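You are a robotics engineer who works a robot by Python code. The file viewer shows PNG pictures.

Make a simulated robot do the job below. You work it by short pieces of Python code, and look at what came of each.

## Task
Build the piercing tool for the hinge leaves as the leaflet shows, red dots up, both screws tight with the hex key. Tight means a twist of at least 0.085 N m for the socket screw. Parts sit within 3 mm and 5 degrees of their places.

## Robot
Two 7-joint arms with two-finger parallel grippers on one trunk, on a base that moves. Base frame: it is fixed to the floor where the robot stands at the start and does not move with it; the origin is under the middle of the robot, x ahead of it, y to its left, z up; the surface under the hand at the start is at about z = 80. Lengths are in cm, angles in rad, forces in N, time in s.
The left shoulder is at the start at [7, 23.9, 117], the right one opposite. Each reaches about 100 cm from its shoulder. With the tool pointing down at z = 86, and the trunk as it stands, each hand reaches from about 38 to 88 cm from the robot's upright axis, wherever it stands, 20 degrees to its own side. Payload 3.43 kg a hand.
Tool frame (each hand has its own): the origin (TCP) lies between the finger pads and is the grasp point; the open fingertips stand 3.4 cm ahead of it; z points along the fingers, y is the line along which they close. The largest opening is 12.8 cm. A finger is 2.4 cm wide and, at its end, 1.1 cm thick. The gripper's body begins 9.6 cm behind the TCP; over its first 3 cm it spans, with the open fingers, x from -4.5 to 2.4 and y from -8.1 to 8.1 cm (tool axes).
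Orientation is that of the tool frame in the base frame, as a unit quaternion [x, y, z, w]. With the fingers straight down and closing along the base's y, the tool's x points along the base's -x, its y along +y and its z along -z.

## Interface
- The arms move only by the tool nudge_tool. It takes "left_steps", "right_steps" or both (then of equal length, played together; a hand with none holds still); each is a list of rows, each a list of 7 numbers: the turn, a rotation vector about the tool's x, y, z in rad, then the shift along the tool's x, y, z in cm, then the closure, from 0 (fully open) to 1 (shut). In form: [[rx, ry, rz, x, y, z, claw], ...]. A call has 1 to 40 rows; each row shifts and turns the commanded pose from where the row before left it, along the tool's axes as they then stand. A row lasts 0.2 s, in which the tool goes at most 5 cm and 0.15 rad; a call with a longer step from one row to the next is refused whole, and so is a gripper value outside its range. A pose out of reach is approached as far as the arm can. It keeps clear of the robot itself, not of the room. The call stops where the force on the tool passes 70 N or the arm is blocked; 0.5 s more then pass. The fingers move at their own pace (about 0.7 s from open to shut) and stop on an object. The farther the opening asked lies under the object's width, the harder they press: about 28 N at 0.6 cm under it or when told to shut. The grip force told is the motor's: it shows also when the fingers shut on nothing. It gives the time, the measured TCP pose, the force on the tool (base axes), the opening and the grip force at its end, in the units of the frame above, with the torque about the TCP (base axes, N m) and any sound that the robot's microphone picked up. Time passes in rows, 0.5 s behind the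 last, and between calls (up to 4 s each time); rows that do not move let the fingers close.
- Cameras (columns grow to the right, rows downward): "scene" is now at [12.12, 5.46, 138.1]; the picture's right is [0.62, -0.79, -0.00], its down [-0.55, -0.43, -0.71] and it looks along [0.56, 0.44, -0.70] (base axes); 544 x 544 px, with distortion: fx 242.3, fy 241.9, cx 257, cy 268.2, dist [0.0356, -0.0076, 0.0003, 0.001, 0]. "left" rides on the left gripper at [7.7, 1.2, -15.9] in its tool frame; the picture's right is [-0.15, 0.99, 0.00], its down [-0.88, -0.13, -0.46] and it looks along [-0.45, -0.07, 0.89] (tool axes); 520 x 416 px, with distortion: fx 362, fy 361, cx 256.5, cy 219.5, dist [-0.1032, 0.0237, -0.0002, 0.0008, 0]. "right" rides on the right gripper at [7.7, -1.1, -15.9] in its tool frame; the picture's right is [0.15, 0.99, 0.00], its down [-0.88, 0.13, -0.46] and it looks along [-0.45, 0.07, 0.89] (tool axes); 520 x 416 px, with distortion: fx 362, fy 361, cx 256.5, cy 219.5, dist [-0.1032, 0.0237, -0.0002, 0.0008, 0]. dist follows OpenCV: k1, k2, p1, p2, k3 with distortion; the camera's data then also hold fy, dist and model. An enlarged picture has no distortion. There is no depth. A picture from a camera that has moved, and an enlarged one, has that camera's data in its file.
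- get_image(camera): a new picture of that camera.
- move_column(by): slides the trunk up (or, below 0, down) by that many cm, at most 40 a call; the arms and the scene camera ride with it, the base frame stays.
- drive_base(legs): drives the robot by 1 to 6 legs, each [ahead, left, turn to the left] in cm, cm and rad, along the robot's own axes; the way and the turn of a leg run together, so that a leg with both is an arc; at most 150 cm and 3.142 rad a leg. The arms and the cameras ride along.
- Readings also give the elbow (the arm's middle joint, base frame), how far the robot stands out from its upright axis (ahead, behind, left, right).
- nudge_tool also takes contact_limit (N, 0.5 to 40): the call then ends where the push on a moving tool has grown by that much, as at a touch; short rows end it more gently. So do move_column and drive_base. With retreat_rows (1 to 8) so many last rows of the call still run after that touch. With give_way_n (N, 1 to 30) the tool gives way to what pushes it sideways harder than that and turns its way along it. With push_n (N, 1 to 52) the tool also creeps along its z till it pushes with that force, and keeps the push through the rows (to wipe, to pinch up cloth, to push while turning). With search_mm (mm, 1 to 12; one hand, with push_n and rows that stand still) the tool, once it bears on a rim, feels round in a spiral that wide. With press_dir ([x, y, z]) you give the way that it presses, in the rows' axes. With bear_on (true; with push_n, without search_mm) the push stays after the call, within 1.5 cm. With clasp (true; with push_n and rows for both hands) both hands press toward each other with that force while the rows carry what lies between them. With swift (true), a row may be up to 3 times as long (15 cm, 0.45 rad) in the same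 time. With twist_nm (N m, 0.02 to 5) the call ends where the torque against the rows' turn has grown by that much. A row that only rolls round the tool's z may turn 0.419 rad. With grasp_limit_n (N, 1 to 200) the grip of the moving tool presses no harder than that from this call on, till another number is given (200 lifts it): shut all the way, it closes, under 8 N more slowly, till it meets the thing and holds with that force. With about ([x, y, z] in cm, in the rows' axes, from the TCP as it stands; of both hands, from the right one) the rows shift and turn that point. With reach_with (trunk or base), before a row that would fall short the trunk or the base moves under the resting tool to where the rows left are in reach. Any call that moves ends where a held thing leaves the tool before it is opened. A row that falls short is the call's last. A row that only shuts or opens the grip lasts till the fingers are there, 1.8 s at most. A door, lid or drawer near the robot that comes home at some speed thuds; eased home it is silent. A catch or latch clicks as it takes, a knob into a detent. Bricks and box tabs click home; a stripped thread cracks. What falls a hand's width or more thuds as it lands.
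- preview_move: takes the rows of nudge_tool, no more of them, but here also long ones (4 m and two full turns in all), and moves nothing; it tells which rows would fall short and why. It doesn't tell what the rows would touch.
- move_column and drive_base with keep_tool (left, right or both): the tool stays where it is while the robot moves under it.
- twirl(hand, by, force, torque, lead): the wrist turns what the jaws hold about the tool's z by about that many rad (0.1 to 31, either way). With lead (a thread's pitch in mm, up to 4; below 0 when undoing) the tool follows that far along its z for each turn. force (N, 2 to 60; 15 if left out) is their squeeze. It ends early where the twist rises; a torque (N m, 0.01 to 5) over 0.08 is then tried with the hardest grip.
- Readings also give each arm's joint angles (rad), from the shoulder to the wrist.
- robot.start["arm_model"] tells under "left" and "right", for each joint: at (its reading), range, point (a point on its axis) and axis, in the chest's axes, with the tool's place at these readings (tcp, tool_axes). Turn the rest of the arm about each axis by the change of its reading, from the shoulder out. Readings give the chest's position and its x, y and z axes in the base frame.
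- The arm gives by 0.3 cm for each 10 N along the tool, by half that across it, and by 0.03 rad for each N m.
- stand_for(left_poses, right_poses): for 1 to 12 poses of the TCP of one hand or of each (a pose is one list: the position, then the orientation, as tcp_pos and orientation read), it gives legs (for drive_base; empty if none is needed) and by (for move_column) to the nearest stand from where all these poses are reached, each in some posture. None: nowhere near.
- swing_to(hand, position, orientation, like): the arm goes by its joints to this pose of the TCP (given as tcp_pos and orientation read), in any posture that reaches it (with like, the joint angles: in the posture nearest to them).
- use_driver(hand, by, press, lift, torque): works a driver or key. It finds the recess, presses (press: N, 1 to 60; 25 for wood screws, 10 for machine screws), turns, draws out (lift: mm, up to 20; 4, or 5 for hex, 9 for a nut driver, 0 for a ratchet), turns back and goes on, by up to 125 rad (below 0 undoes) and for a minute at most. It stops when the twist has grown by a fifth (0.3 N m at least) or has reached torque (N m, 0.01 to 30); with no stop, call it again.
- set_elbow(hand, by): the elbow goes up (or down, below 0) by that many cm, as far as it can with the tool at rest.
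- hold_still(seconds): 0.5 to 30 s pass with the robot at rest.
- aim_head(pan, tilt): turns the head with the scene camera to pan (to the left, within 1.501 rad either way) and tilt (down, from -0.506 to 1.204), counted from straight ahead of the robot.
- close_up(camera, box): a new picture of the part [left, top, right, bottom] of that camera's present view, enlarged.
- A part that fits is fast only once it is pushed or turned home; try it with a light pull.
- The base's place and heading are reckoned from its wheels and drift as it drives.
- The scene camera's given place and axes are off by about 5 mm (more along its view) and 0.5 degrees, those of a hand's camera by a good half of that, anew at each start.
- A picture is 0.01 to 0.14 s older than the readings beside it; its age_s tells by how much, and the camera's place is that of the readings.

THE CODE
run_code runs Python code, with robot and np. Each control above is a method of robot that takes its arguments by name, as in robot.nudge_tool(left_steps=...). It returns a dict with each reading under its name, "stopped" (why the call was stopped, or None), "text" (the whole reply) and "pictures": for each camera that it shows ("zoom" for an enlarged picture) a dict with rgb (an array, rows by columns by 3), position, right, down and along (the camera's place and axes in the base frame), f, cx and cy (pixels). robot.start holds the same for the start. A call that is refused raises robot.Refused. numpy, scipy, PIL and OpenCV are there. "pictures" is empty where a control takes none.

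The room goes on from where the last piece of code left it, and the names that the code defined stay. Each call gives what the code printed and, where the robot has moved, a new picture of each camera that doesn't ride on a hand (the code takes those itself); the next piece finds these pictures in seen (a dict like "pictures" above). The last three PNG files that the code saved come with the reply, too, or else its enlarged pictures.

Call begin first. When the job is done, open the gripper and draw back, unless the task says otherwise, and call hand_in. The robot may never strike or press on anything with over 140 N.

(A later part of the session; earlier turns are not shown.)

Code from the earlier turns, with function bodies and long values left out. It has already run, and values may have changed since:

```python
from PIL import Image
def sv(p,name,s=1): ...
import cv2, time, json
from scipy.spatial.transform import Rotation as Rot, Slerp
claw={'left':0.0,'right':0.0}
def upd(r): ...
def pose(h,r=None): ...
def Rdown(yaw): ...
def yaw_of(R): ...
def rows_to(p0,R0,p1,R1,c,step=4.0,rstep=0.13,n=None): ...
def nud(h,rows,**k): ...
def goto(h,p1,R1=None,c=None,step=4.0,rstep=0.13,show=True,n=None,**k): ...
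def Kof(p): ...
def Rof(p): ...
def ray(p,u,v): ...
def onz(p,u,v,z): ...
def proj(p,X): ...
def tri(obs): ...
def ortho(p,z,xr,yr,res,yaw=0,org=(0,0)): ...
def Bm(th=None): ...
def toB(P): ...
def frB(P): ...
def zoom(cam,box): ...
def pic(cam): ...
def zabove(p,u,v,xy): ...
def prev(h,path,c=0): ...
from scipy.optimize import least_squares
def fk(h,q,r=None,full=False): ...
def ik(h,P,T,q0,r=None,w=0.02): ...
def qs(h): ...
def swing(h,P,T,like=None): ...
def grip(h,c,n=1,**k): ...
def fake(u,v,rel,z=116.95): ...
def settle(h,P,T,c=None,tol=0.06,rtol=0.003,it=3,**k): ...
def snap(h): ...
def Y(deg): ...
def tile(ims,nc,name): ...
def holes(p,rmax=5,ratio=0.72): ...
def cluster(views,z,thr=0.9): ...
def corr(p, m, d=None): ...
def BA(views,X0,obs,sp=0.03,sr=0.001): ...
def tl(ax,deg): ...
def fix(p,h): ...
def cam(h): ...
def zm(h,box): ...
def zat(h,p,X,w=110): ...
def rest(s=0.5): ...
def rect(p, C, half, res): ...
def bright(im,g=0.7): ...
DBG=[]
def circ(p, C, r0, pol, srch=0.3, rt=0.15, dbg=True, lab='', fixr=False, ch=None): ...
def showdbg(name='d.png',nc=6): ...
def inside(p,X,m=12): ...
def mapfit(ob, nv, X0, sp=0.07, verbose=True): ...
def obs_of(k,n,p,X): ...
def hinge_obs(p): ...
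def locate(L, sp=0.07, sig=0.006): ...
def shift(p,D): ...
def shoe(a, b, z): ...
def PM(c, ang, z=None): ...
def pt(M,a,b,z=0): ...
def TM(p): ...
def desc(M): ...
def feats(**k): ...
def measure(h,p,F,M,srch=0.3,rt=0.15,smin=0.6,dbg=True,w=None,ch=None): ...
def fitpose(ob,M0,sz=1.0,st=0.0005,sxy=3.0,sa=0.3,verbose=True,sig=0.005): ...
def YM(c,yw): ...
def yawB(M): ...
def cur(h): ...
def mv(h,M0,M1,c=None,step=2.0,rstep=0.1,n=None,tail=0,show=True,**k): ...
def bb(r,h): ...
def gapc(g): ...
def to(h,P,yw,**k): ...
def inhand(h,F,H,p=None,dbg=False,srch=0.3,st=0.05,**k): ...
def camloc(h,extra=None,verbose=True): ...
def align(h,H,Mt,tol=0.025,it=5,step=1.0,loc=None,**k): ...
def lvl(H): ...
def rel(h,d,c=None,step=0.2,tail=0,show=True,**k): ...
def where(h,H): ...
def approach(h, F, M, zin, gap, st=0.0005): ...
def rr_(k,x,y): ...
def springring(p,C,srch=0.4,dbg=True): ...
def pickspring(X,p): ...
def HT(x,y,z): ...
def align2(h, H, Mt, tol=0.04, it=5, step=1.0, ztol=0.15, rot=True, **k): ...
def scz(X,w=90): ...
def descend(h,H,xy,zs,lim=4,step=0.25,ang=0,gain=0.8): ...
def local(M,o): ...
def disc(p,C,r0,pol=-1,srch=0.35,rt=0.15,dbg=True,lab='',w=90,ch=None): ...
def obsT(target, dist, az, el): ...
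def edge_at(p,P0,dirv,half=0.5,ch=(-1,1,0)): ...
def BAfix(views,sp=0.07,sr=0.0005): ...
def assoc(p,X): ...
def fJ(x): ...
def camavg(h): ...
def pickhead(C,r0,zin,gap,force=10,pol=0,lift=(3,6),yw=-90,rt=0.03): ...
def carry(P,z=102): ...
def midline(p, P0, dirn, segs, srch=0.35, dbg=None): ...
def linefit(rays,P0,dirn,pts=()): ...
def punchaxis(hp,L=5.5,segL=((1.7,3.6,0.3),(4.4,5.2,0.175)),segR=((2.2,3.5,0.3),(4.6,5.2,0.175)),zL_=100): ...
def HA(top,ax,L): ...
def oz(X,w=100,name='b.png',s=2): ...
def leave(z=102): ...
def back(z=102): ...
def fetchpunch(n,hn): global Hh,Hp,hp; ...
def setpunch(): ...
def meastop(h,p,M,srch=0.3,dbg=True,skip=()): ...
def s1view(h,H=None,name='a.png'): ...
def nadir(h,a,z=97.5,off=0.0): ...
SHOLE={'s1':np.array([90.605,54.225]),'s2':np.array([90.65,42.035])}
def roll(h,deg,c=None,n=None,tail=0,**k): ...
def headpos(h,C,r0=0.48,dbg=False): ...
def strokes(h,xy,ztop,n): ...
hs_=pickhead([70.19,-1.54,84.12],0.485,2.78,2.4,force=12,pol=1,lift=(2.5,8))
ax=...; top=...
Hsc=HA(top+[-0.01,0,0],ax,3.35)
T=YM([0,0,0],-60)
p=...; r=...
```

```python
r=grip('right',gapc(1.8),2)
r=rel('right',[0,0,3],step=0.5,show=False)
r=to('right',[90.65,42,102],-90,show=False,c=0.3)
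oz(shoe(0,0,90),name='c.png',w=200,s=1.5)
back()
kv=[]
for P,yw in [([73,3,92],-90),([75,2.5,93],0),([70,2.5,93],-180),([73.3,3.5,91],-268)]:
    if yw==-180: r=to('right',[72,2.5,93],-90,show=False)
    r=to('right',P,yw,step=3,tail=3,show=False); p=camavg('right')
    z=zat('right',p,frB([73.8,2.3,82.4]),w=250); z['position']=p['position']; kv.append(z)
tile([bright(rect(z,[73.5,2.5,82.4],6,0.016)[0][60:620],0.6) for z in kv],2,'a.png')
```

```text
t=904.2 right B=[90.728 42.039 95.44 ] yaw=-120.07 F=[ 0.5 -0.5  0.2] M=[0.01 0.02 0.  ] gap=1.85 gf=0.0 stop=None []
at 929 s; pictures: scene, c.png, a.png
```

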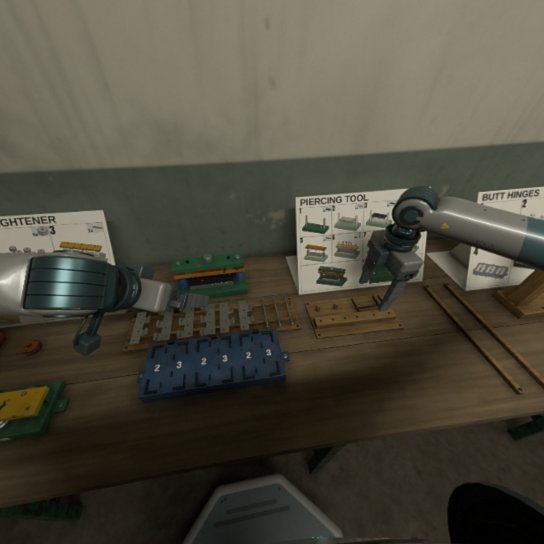

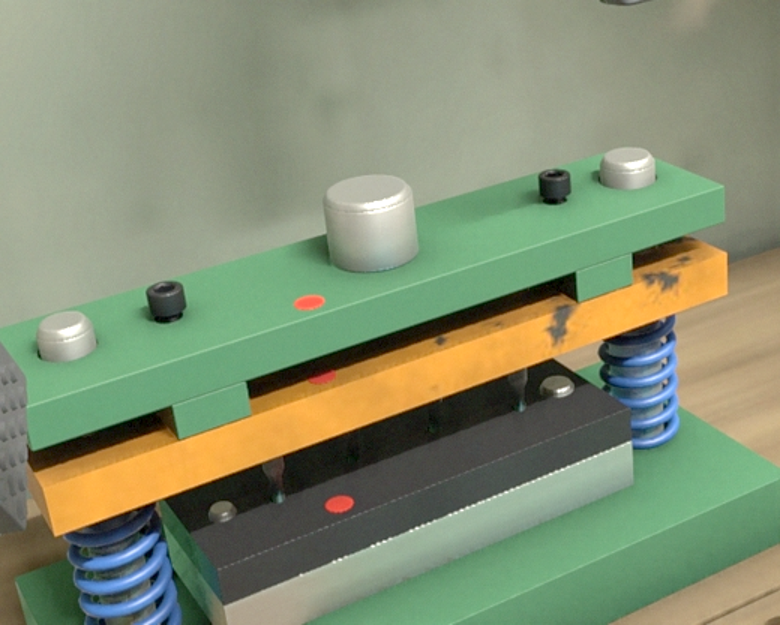

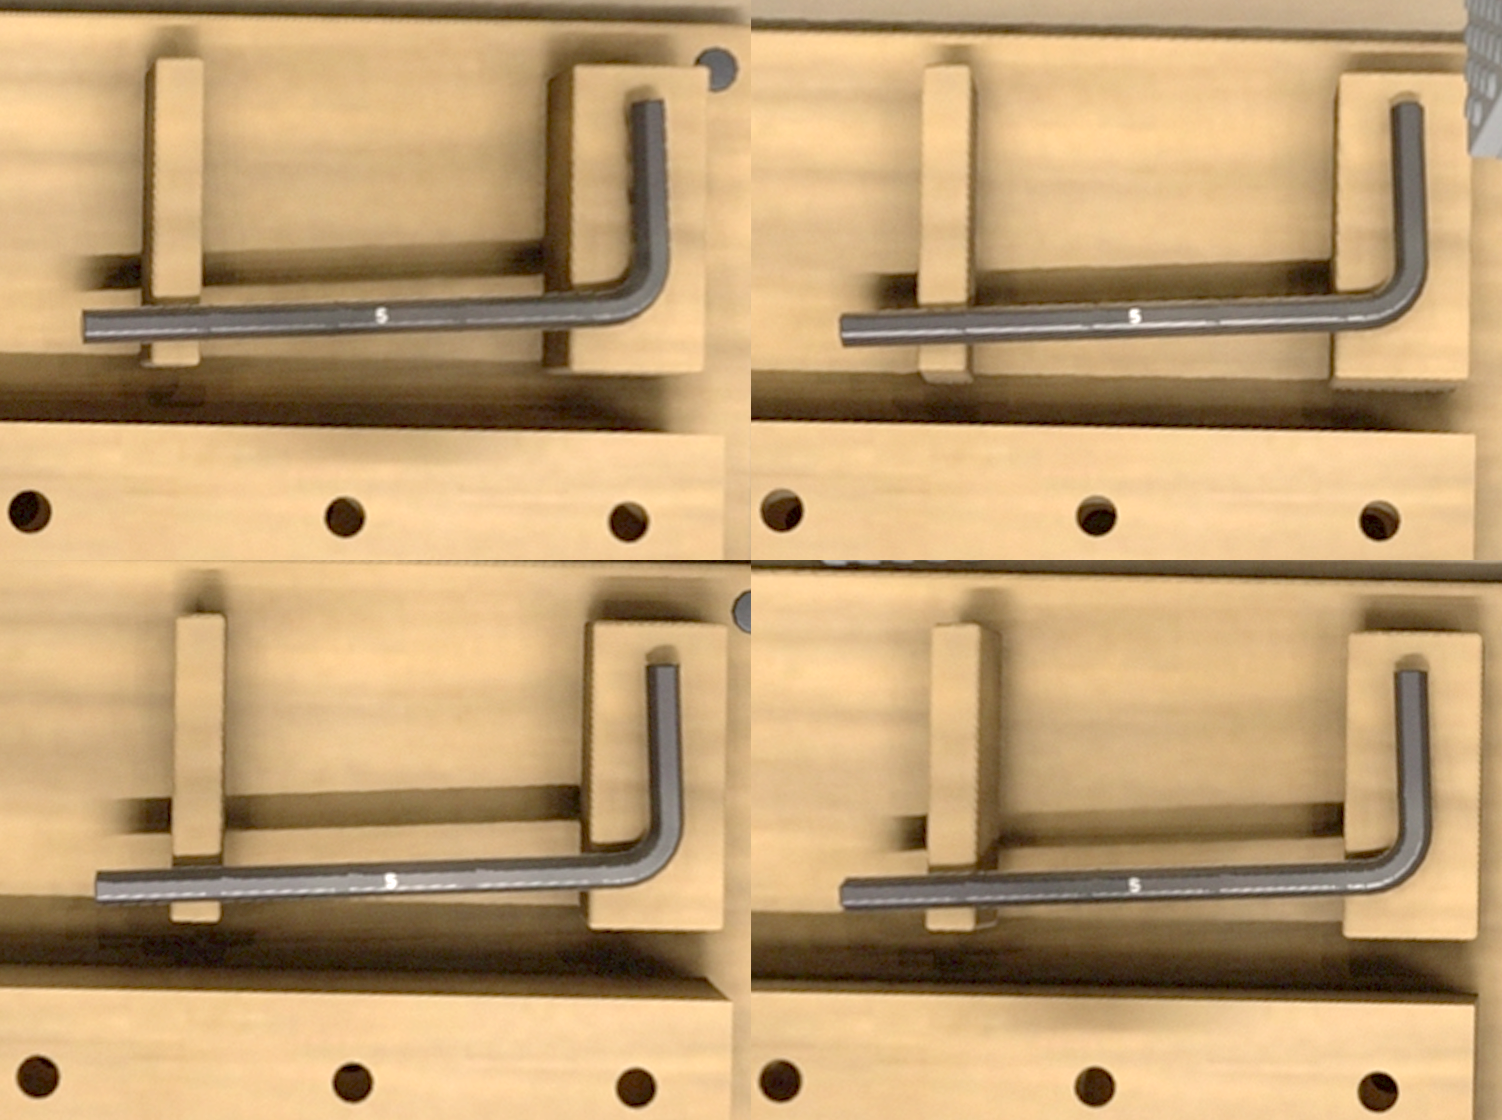

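```python
pts={'tip':[(0,83,327),(1,89,331),(2,95,327),(3,89,335)],'mark':[(0,382,316),(1,383,316),(2,390,321),(3,383,325)],'end':[(0,648,101),(1,656,102),(2,663,105),(3,660,111)],
'r1':[(0,29,511),(1,31,510),(2,38,517),(3,29,521)],'r2':[(0,344,517),(1,345,515),(2,352,522),(3,343,526)],'r3':[(0,628,522),(1,629,521),(2,636,527),(3,627,531)],
'supA':[(0,201,59),(1,219,66),(2,223,55),(3,228,65)],'supB':[(0,575,65),(1,588,73),(2,593,61),(3,598,72)],'rackc':[(0,722,435),(1,722,434),(2,731,440),(3,724,444)],'mid':[(0,560,311),(1,563,314),(2,570,312),(3,563,319)]}
ob=[obs_of(k,n,kv[k],[73.5-(y-315)*0.016,2.5-(x-375)*0.016,82.4]) for n in pts for k,x,y in pts[n]]
KP,D=mapfit(ob,4,{n:[73,3,82.4] for n in pts},sp=0.05)
```

```text
tip [73.266  7.07  82.433] [0.01  0.038 0.037 0.021]
mark [73.429  2.354 82.601] [0.007 0.004 0.008 0.009]
end [76.871 -2.017 82.362] [0.032 0.044 0.024 0.019]
r1 [70.335  7.943 82.658] [0.007 0.001 0.005 0.002]
r2 [70.252  2.965 82.66 ] [0.006 0.006 0.002 0.003]
r3 [70.166 -1.538 82.633] [0.003 0.013 0.001 0.009]
supA [77.649  5.054 81.927] [0.016 0.014 0.006 0.004]
supB [77.538 -0.975 81.96 ] [0.017 0.01  0.013 0.013]
rackc [71.544 -3.052 82.585] [0.004 0.018 0.011 0.014]
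mid [73.521 -0.514 82.482] [0.012 0.032 0.03  0.022]
D [[-0.04  -0.124 -0.055]
 [-0.019 -0.011  0.043]
 [-0.011  0.093 -0.005]
 [ 0.088  0.026  0.013]]
at 929 s; pictures: none, as the robot has not moved
```

```python
scn=pic('scene')
for nm,a,b in [('TL',(277,159),(295,196)),('TR',(412,173),(431,188)),('BL',(262,246),(299,295))]:
    X,e=tri([(robot.start['pictures']['scene'],*a),(scn,*b)]); print(nm,toB(X),e)
kd=KP['mid']-KP['tip']; kd[2]=0; kd/=np.linalg.norm(kd); KYAW=np.degrees(np.arctan2(-kd[1],-kd[0])); print(kd,KYAW)
Kc=np.array([*(KP['tip'][:2]+3.6*kd[:2]),82.33])
Rk=Bm().T@Y(KYAW)
for sgn in (1,-1):
    R_=Rk@tl('x',12*sgn)
    if R_[0,2]<0: Rpick=R_
print(Rpick)
# hand-over: key axis tilted 45 deg, bend up-left
def MM(R,c): M=np.eye(4);M[:3,:3]=R;M[:3,3]=c;return M
Rr=(Bm().T@Y(-90))@tl('y',45); Tr=MM(Rr,[68,38,103]); print(Rr)
qR,e=ik('right',frB(Tr[:3,3]),Bm()@Rr,[1.6,0.6,-1.6,2,-1.6,1,0],w=0.2); print(qR,e)
for roll_ in (-30,0,30):
  for flip in (0,180):
    Rl=Rr@np.array([[0,0,-1],[1,0,0],[0,-1,0.]]).astype(float)@tl('z',roll_+flip)
    c=Tr[:3,3]+Rr@[5.2,0,2.9]
    qL,e=ik('left',frB(c),Bm()@Rl,qs('left'),w=0.1); print(roll_,flip,'xL',Rl[:,0],qL,round(e,2))
```

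```text
TL [100.105  20.788 105.446] [0.196, 0.196]
TR [ 98.437 -21.96  105.892] [0.138, 0.138]
BL [83.348 20.874 78.861] [0.176, 0.176]
[ 0.034 -0.999  0.   ] 91.92542617265673
[[ 0.034 -0.978 -0.208]
 [-0.999 -0.033 -0.007]
 [ 0.     0.208 -0.978]]
[[-0.     1.    -0.   ]
 [ 0.707  0.     0.707]
 [ 0.707  0.    -0.707]]
[ 1.516  0.848 -1.471  2.209 -1.378  0.876 -0.266] 0.0013198156209226995
-30 0 xL [ 0.866  0.354 -0.354] [ 1.348  0.698 -1.21   2.183  1.656 -1.063 -1.187] 0.0
-30 180 xL [-0.866 -0.354  0.354] [ 1.434  0.719 -1.32   2.183  1.686 -0.979  1.945] 0.0
0 0 xL [1. 0. 0.] [ 1.338  0.695 -1.196  2.183  1.653 -1.073 -1.71 ] 0.0
0 180 xL [-1. -0.  0.] [ 1.415  0.715 -1.296  2.183  1.679 -0.997  1.423] 0.0
30 0 xL [ 0.866 -0.354  0.354] [ 2.228  0.53  -2.361  2.183 -0.482  0.245  0.088] 0.0
30 180 xL [-0.866  0.354 -0.354] [ 1.399  0.711 -1.276  2.183  1.674 -1.013  0.902] 0.0
at 929 s; pictures: none, as the robot has not moved
```

```python
def keyline(h,p,C,kd,seg=(-1.0,3.6),dbgname=None,r=0.275):
    z=zat(h,p,frB(C+kd*np.mean(seg)),w=140); z['position']=p['position']; a=bright(z['rgb'],0.6).copy()
    rays,s,dr=midline(z,C,kd,[(seg[0],seg[1],r)],srch=0.4,dbg=a); return rays,s,a
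def keyoff(h,C,kd,seg):
    p=camavg(h); rays,s,a=keyline(h,p,C,kd,seg); T=TM(p)
    W=np.array([o+d*(C[2]-o[2])/d[2] for o,d in rays]); Wh=(np.linalg.inv(T)@np.c_[W,np.ones(len(W))].T).T[:,:3]
    k=np.polyfit(Wh[:,0],Wh[:,1],1); kz=np.polyfit(Wh[:,0],Wh[:,2],1); print('  key in hand: y',round(k[1],3),'z',round(kz[1],3),'skew deg',round(np.degrees(k[0]),2),round(s,2)); return k[1],kz[1],k[0],a,p
Tpick=MM(Rpick,Kc-Rpick@[0,0.10,2.9])
T1=Tpick.copy(); T1[:3,3]-=Rpick[:,2]*2.0
r=mv('right',cur('right'),T1,c=gapc(1.15),step=1,tail=3,contact_limit=4)
y,z,sk,a1,p=keyoff('right',Kc,kd,(1.5,3.6))
r=nud('right',[[0,0,0,0,float((y-0.10)/4),float((z-2.9-0.9)/4),claw['right']]]*4+[[0,0,0,0,0,0,claw['right']]]*2,contact_limit=3); bb(r,'right')
y,z,sk,a2,p=keyoff('right',Kc,kd,(1.5,3.6))
tile([a1,a2],2,'a.png')
```

```text
t=932.1 right B=[74.588  3.468 86.95 ] yaw=92.05 F=[-0.1  0.6  0.2] M=[-0.01  0.03 -0.04] gap=4.75 gf=0.0 stop=None []
  key in hand: y 0.28 z 4.779 skew deg 0.45 0.65
t=935.3 right B=[74.068  3.62  86.2  ] yaw=91.95 F=[-0.  -0.4  0.7] M=[ 0.   -0.02  0.03] gap=1.16 gf=0.0 stop=None []
  key in hand: y -0.028 z 3.942 skew deg -0.06 0.51
at 935 s; pictures: scene, a.png
```

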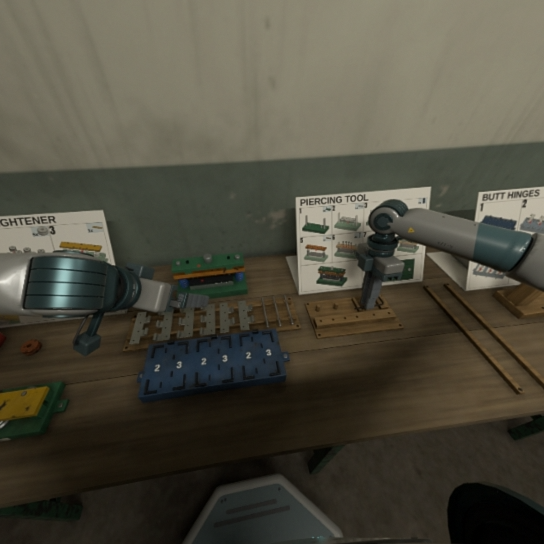

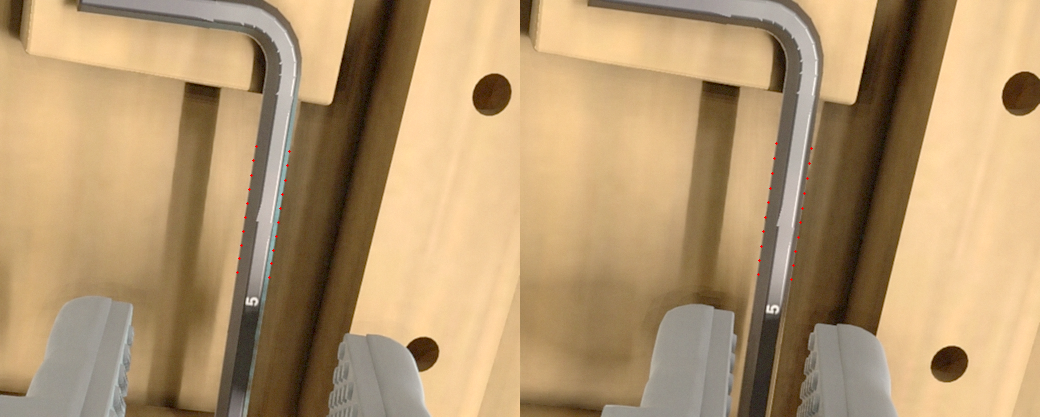

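```python
r=nud('right',[[0,0,0,0,float((y-0.08)/8),float((z-2.9)/8),claw['right']]]*8+[[0,0,0,0,0,0,claw['right']]]*2,contact_limit=3); bb(r,'right')
y,z,sk,a1,p=keyoff('right',Kc,kd,(1.5,3.6))
Tgrasp=TM(p)
if abs(z-2.9)<0.2 and abs(y-0.04)<0.2:
    r=grip('right',1.0,3,grasp_limit_n=200)
    Tgrasp=cur('right')
    r=rel('right',[0.15,0,1.5],step=0.2,contact_limit=6)
    r=rel('right',[0,0,6],step=1,tail=2)
p=cam('right'); Image.fromarray(bright(zm('right',[140,20,380,212])['rgb'],0.6)).resize((1040,834)).save('a.png')
Image.fromarray(bright(scz(toB(pose('right')[0])-[0,0,3],70)['rgb'])).resize((800,800)).save('b.png')
```

```text
t=937.4 right B=[73.949  3.558 85.61 ] yaw=91.96 F=[0.6 1.3 0.3] M=[ 0.01  0.03 -0.04] gap=1.15 gf=0.0 stop=stopped in row 8 (right hand): the force on the tool changed by as much as was asked; the commanded pose now lies on the row's line, as far along as the tool got []
  key in hand: y -0.001 z 3.357 skew deg -0.05 0.49
at 937 s; pictures: scene, a.png, b.png
```

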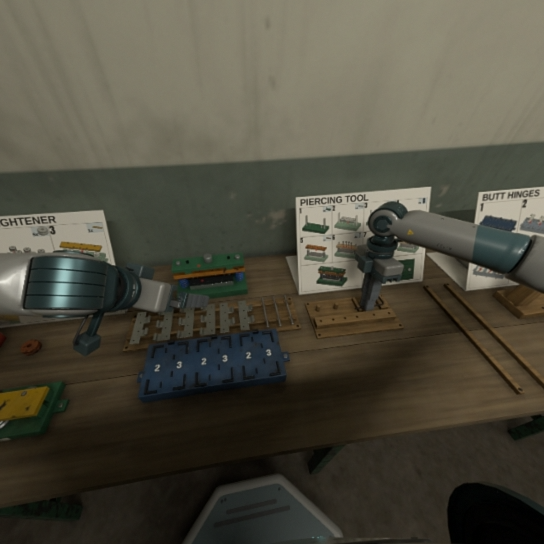

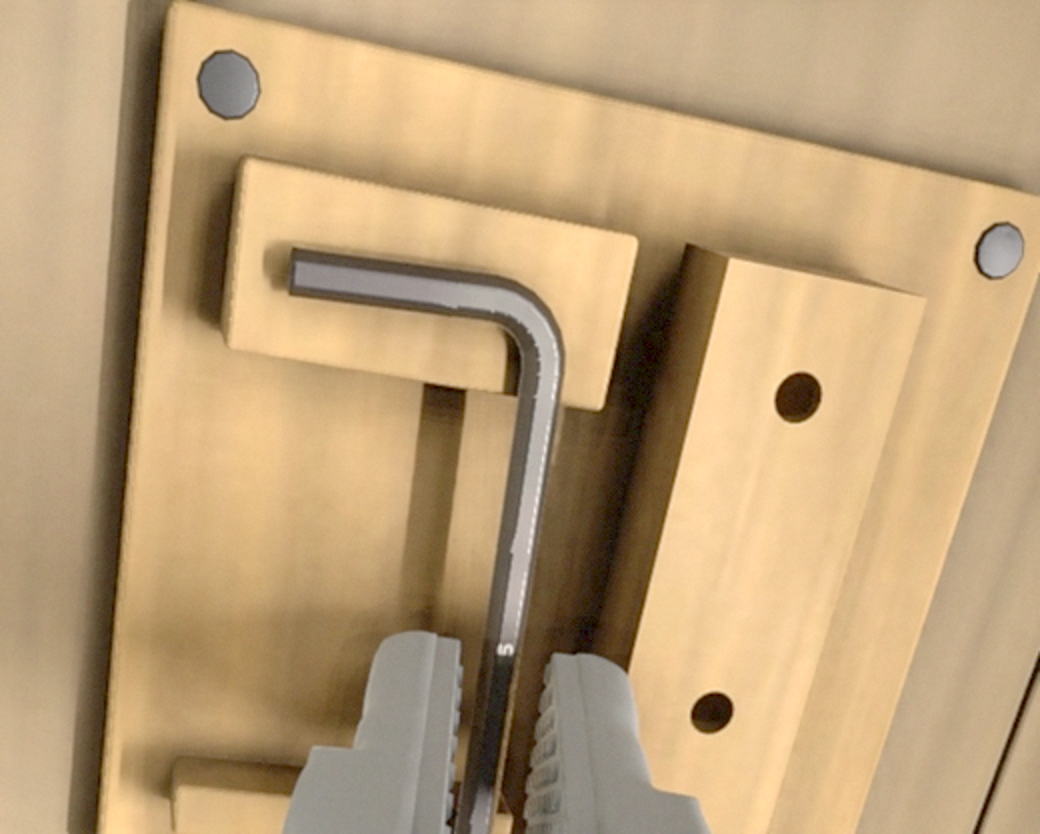

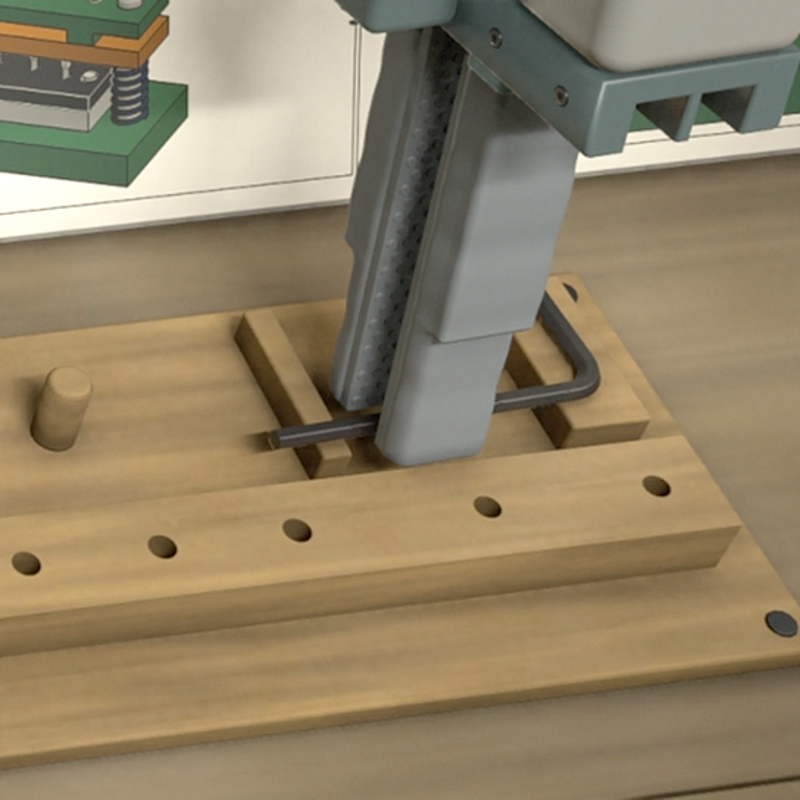

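```python
r=nud('right',[[0,0,0,0,-0.09,-0.05,gapc(0.82)]]*2+[[0,0,0,0,0,0,gapc(0.82)]]*2); bb(r,'right')
y,z,sk,a1,p=keyoff('right',Kc,kd,(1.5,3.6))
r=nud('right',[[0,0,0,0,float((y-0.15)/6),float((z-2.92)/6),claw['right']]]*6+[[0,0,0,0,0,0,claw['right']]]*2,contact_limit=3); bb(r,'right')
y,z,sk,a2,p=keyoff('right',Kc,kd,(1.5,3.6)); tile([a1,a2],2,'a.png')
```

```text
t=938.9 right B=[74.301  3.501 85.84 ] yaw=91.96 F=[-0.3  0.1 -1.1] M=[0. 0. 0.] gap=1.15 gf=0.1 stop=None []
  key in hand: y 0.239 z 3.544 skew deg 0.05 0.52
t=940.9 right B=[74.136  3.573 85.15 ] yaw=92.01 F=[-0.3 -0.6 -0.4] M=[-0.02 -0.   -0.01] gap=1.12 gf=0.0 stop=stopped in row 7 (right hand): the force on the tool changed by as much as was asked; the commanded pose now lies on the row's line, as far along as the tool got []
  key in hand: y 0.218 z 2.939 skew deg 0.24 0.5
at 941 s; pictures: scene, a.png
```

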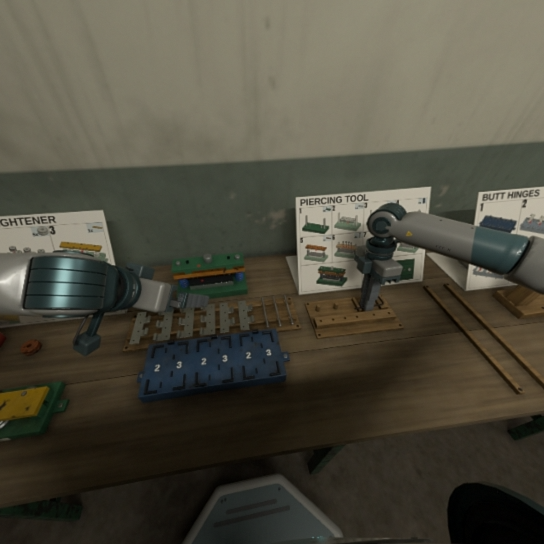

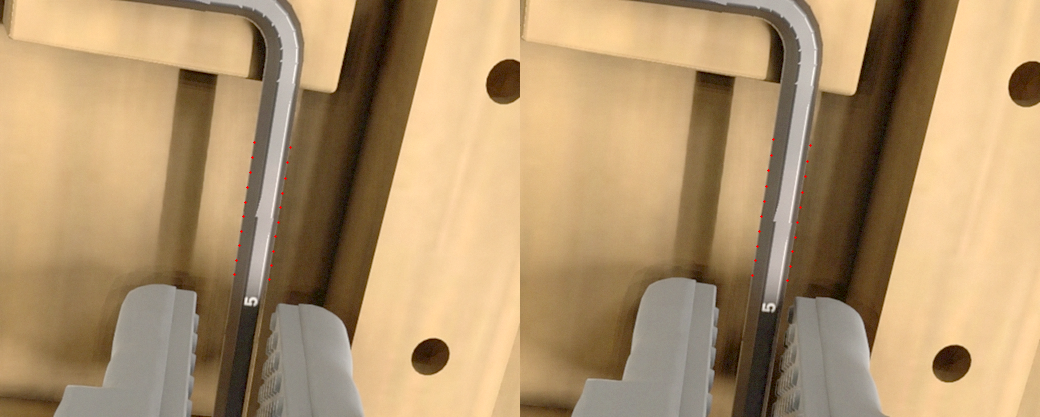

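```python
r=grip('right',1.0,3,grasp_limit_n=200)
Tgrasp=cur('right')
p=cam('right'); a1=bright(zm('right',[140,20,380,212])['rgb'],0.6)
r=rel('right',[0.2,0,1.5],step=0.2,contact_limit=6)
if not r['stopped']: r=rel('right',[0,0,6],step=1,tail=2)
p=cam('right'); tile([a1,bright(zm('right',[140,20,380,212])['rgb'],0.6)],2,'a.png')
Image.fromarray(bright(scz(toB(pose('right')[0])-[0,0,3],70)['rgb'])).resize((800,800)).save('b.png')
```

```text
t=941.8 right B=[74.15   3.611 85.2  ] yaw=92.00 F=[-0.9 -0.2  0.4] M=[-0.04  0.01  0.  ] gap=0.43 gf=27.5 stop=None []
t=943.9 right B=[74.388  3.703 86.69 ] yaw=92.01 F=[ 0.4 -0.7  0. ] M=[-0.01  0.01  0.  ] gap=0.43 gf=27.9 stop=None []
t=945.7 right B=[74.37   3.486 92.76 ] yaw=92.01 F=[ 1.1 -0.7 -0.1] M=[ 0.    0.   -0.01] gap=0.43 gf=27.4 stop=None []
at 946 s; pictures: scene, a.png, b.png
```

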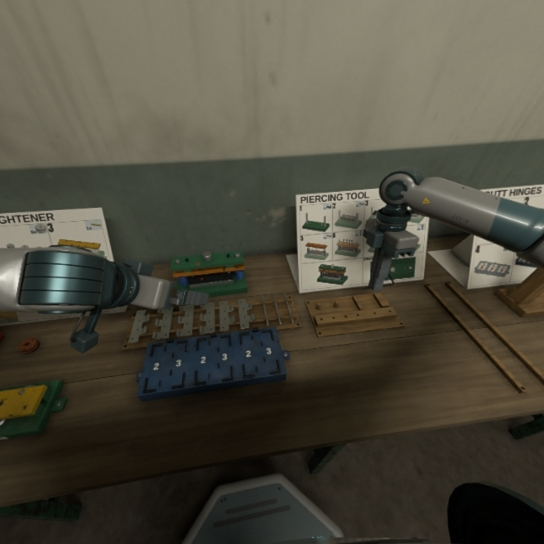

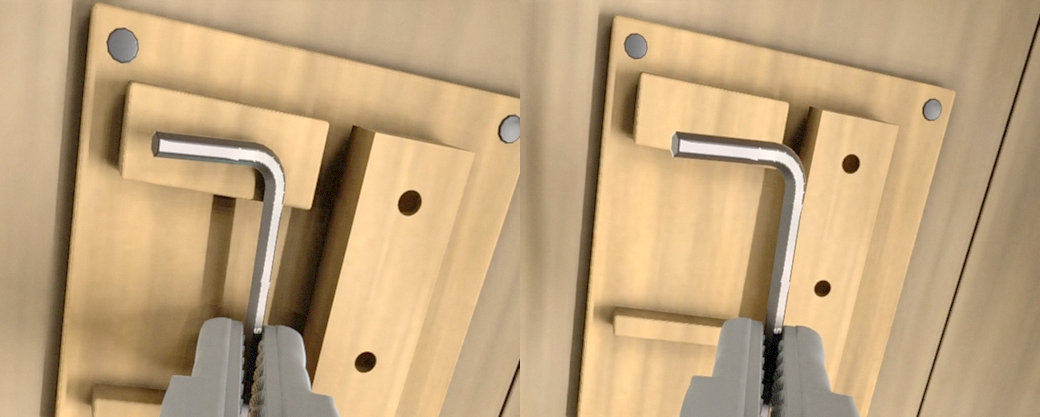

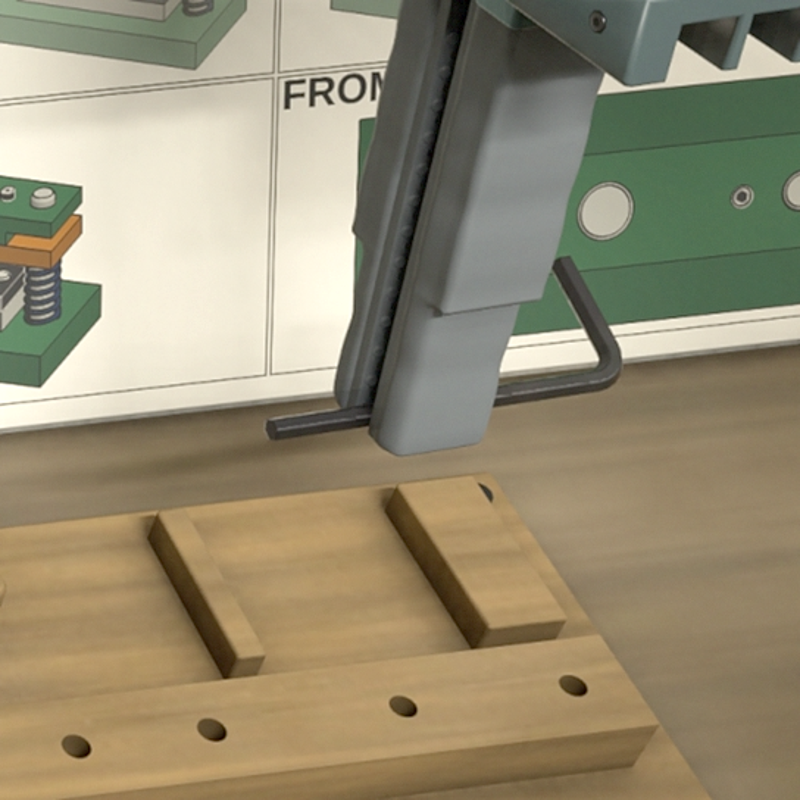

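```python
r=to('left',[66,66,108],-60,step=2.5,show=False,c=gapc(3.5))
r=to('left',[66,66,110],-150,step=2.5,show=False)
r=to('right',[70,8,100],-200,step=2,show=False)
r=to('right',[69,22,102],-90,step=2,show=False)
r=mv('right',cur('right'),Tr,step=2,tail=2); print(qs('right'))
RLR=np.array([[0,0,-1],[0.866,0.5,0],[0.5,-0.866,0]]); U,_,Vt=np.linalg.svd(RLR); RLR=U@Vt; print(np.linalg.det(RLR))
HLR=MM(RLR,[5.3,0.04,2.94])
TR_=cur('right'); TL=TR_@HLR; T1=TL.copy(); T1[:3,3]-=TL[:3,2]*10
prev('left',[(frB(T1[:3,3]),Bm()@T1[:3,:3]),(frB(TL[:3,3]),Bm()@TL[:3,:3])],c=claw['left'])
r=mv('left',cur('left'),T1,step=2,tail=2); print(qs('left'))
tile([bright(cam('left')['rgb']),bright(cam('right')['rgb'])],2,'a.png')
```

```text
t=962.8 right B=[ 67.873  37.591 102.93 ] yaw=-89.79 F=[ 0.1 -0.4 -1. ] M=[-0.02 -0.    0.03] gap=0.43 gf=27.9 stop=None []
[ 1.288  0.822 -1.126  2.225 -1.421  1.101 -0.227]
1.0000000000000004
every row is in reach
t=965.0 left B=[ 67.88   50.261 111.82 ] yaw=-140.77 F=[-0.5  0.1  0. ] M=[-0.02 -0.    0.  ] gap=3.47 gf=0.0 stop=None []
[ 1.574  0.845 -1.218  2.168  1.948 -1.1   -1.288]
at 965 s; pictures: scene, a.png
```

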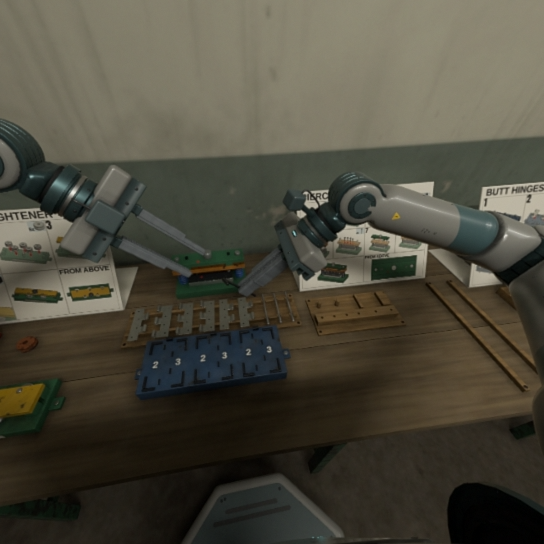

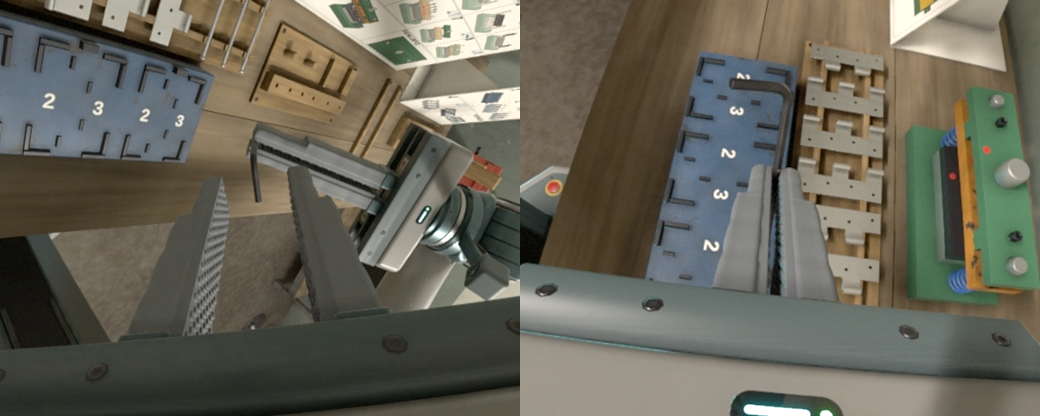

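```python
T1=TL.copy(); T1[:3,3]-=TL[:3,2]*4.8
r=mv('left',cur('left'),T1,step=1,tail=3,contact_limit=4)
KL=9.1
def keyviews(K,w=(170,170),names=('left','right')):
    out=[];zs=[]
    for h,ww in zip(names,w):
        p=camavg(h); z=zat(h,p,frB((K@[-0.8,0,2.5,1])[:3]),w=ww); z['position']=p['position']; z['tool']=p['tool']; zs.append(z)
        o=cv2.resize(bright(z['rgb'],0.6),None,fx=1.5,fy=1.5)
        for x in [[0,0,s] for s in np.arange(0,KL+0.01,KL/10)]+[[-s,0,0] for s in np.arange(0.67,3.4,0.67)]:
            u,v=proj(z,frB((K@np.r_[x,1])[:3]))[0]; cv2.circle(o,(int(1.5*u),int(1.5*v)),2,(255,0,0),-1)
        out.append(o)
    tile(out,2,'a.png'); return zs
KR=MM(RLR,[5.5,0.04,2.94])
K=cur('right')@KR; zs=keyviews(K)
```

```text
t=967.9 left B=[ 67.969  46.758 107.9  ] yaw=-139.86 F=[-0.3  0.3  0.6] M=[ 0.    0.01 -0.03] gap=3.47 gf=0.0 stop=None []
at 968 s; pictures: scene, a.png
```

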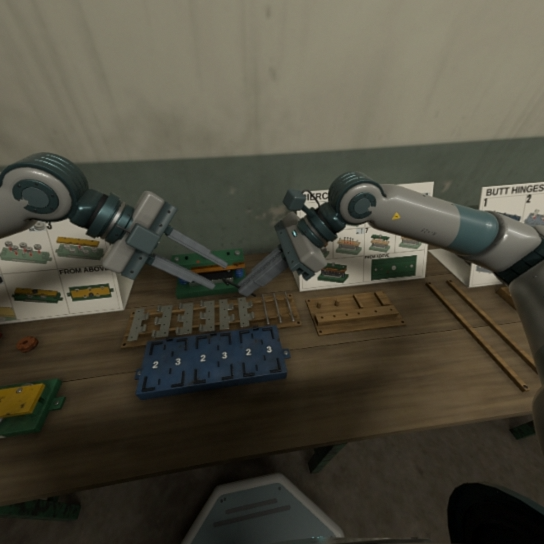

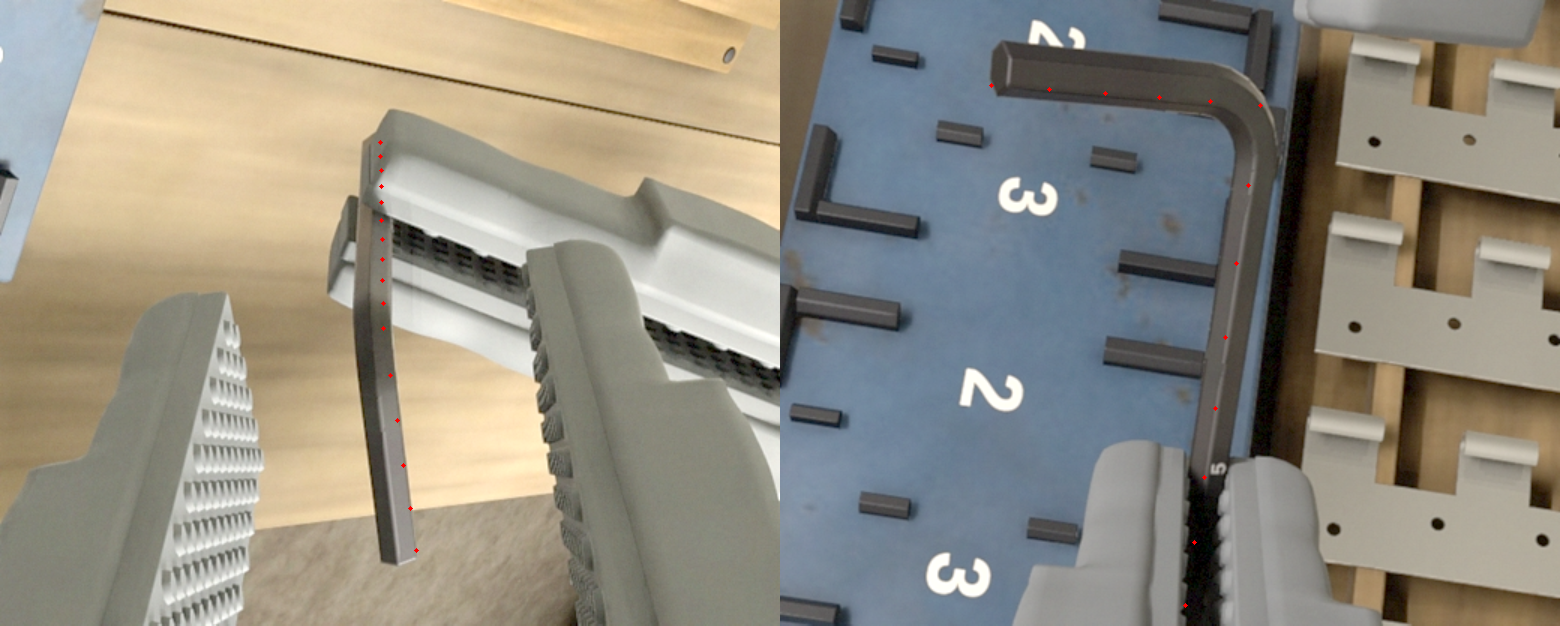

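```python
def keyfit(zs,K,segs,srch=0.35,r=0.27):
    L=[];ims=[]
    for z,(sl,ss) in zip(zs,segs):
        a=bright(z['rgb'],0.6).copy()
        for sg,dloc in ((sl,[0,0,1.]),(ss,[-1.,0,0])):
            if sg is None: continue
            rays,s,dr=midline(z,K[:3,3],K[:3,:3]@dloc,[(q[0],q[1],r) for q in sg],srch=srch,dbg=a); L+=[(np.array(dloc),o,d) for o,d in rays]; print('  score',round(s,2),dr)
        ims.append(cv2.resize(a,None,fx=1.5,fy=1.5))
    def mk(x): return K@MM(Rot.from_rotvec(x[:3]).as_matrix(),x[3:])
    def f(x):
        M=mk(x);res=[]
        for dl,o,d in L: n=np.cross(M[:3,:3]@dl,d); res.append((M[:3,3]-o)@n/np.linalg.norm(n)/0.02)
        return np.r_[res,x[:3]/0.05,x[3:]/0.5]
    s=least_squares(f,np.zeros(6)); print('  rms',np.sqrt(np.mean(s.fun[:-6]**2))*0.02); tile(ims,2,'a.png'); return mk(s.x)
K=keyfit(zs,K@MM(np.eye(3),[0,-0.15,-0.2]),[([(0.9,3.6)],[(0.9,3.1)]),([(1.0,4.0)],[(0.9,3.0)])])
print('in left',desc(np.linalg.inv(TM(zs[0]))@K)); print('in right vs model',desc(np.linalg.inv(TM(zs[1])@KR)@K))
```

```text
score 0.48 -0.012
  score 0.62 -0.018
  score 0.48 -0.018
  score 0.67 0
  rms 0.002353954505500029
in left c=[-0.022 -0.201  4.418] rot(u,v,z)deg=[-0.186 -0.36   2.212]
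in right vs model c=[ 0.12  -0.148 -0.115] rot(u,v,z)deg=[-0.634 -0.431  1.781]
at 968 s; pictures: a.png
```

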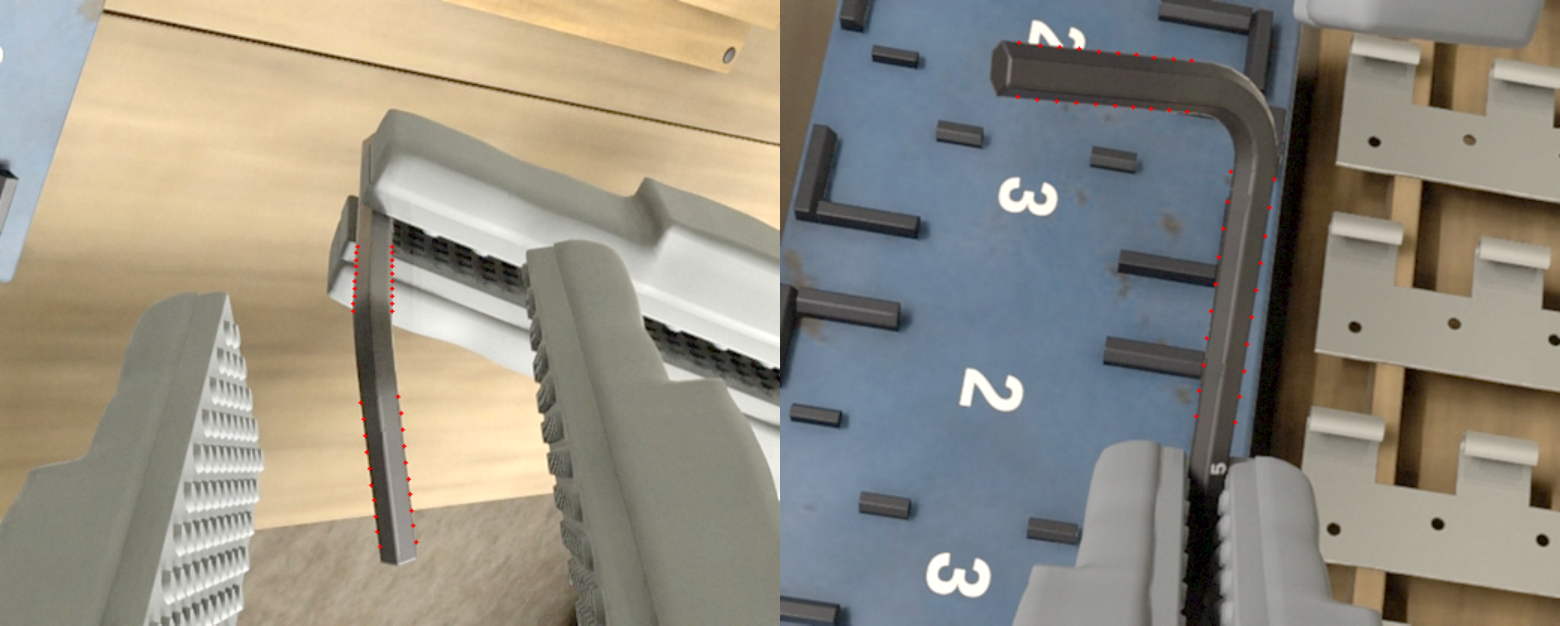

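```python
KRf=np.linalg.inv(TM(zs[1]))@K
HK=MM(np.eye(3),[0,0.03,-0.25])
r=mv('left',TM(zs[0]),K@np.linalg.inv(HK),step=0.4,tail=3,contact_limit=3)
K=cur('right')@KRf; zs=keyviews(K,w=(190,170))
K=keyfit(zs,K,[([(0.9,3.6)],[(0.9,3.1)]),([(1.0,4.0)],[(0.9,3.0)])],srch=0.25)
print('in left',desc(np.linalg.inv(TM(zs[0]))@K)); print('in right vs model',desc(np.linalg.inv(TM(zs[1])@KR)@K))
```

```text
t=971.0 left B=[ 67.639  43.561 104.51 ] yaw=-142.20 F=[0.3 0.6 0.4] M=[ 0.01 -0.    0.01] gap=3.47 gf=0.0 stop=None []
  score 0.54 -0.018
  score 0.55 -0.018
  score 0.38 -0.012
  score 0.69 0
  rms 0.002952369703542942
in left c=[ 0.188  0.153 -0.255] rot(u,v,z)deg=[-0.333 -0.043  0.506]
in right vs model c=[ 0.141 -0.096 -0.117] rot(u,v,z)deg=[-0.845 -0.454  2.125]
at 971 s; pictures: scene, a.png
```

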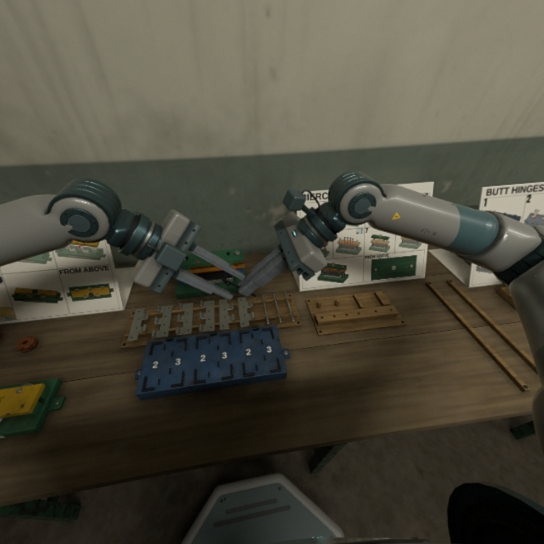

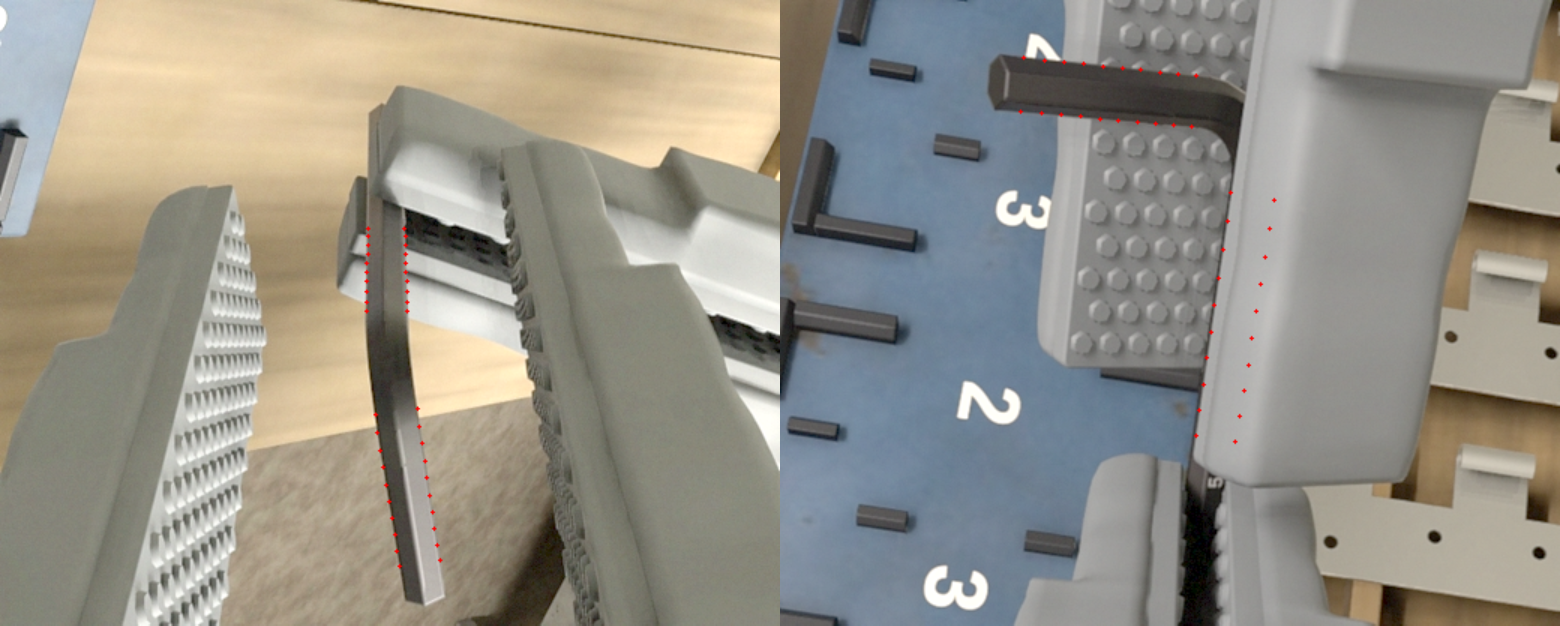

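```python
def fingers_overlay(z,TLm,g,name='a.png',s=2):
    o=cv2.resize(bright(z['rgb'],0.6),None,fx=s,fy=s,interpolation=cv2.INTER_CUBIC)
    for sy in(-1,1):
        for x in(-1.2,1.2):
            for y,col in((g/2,(255,0,0)),(g/2+1.1,(0,0,255))):
                for zz in (3.4,2.4,1.4,0.4):
                    u,v=proj(z,frB((TLm@[x,0.03+sy*y,zz,1])[:3]))[0]; cv2.circle(o,(int(round(s*u)),int(round(s*v))),2,col,-1)
    Image.fromarray(o).save(name)
fingers_overlay(zs[1],TM(zs[0]),3.47)
fingers_overlay(zs[0],TM(zs[0]),3.47,name='b.png')
```

```text
at 971 s; pictures: a.png, b.png
```

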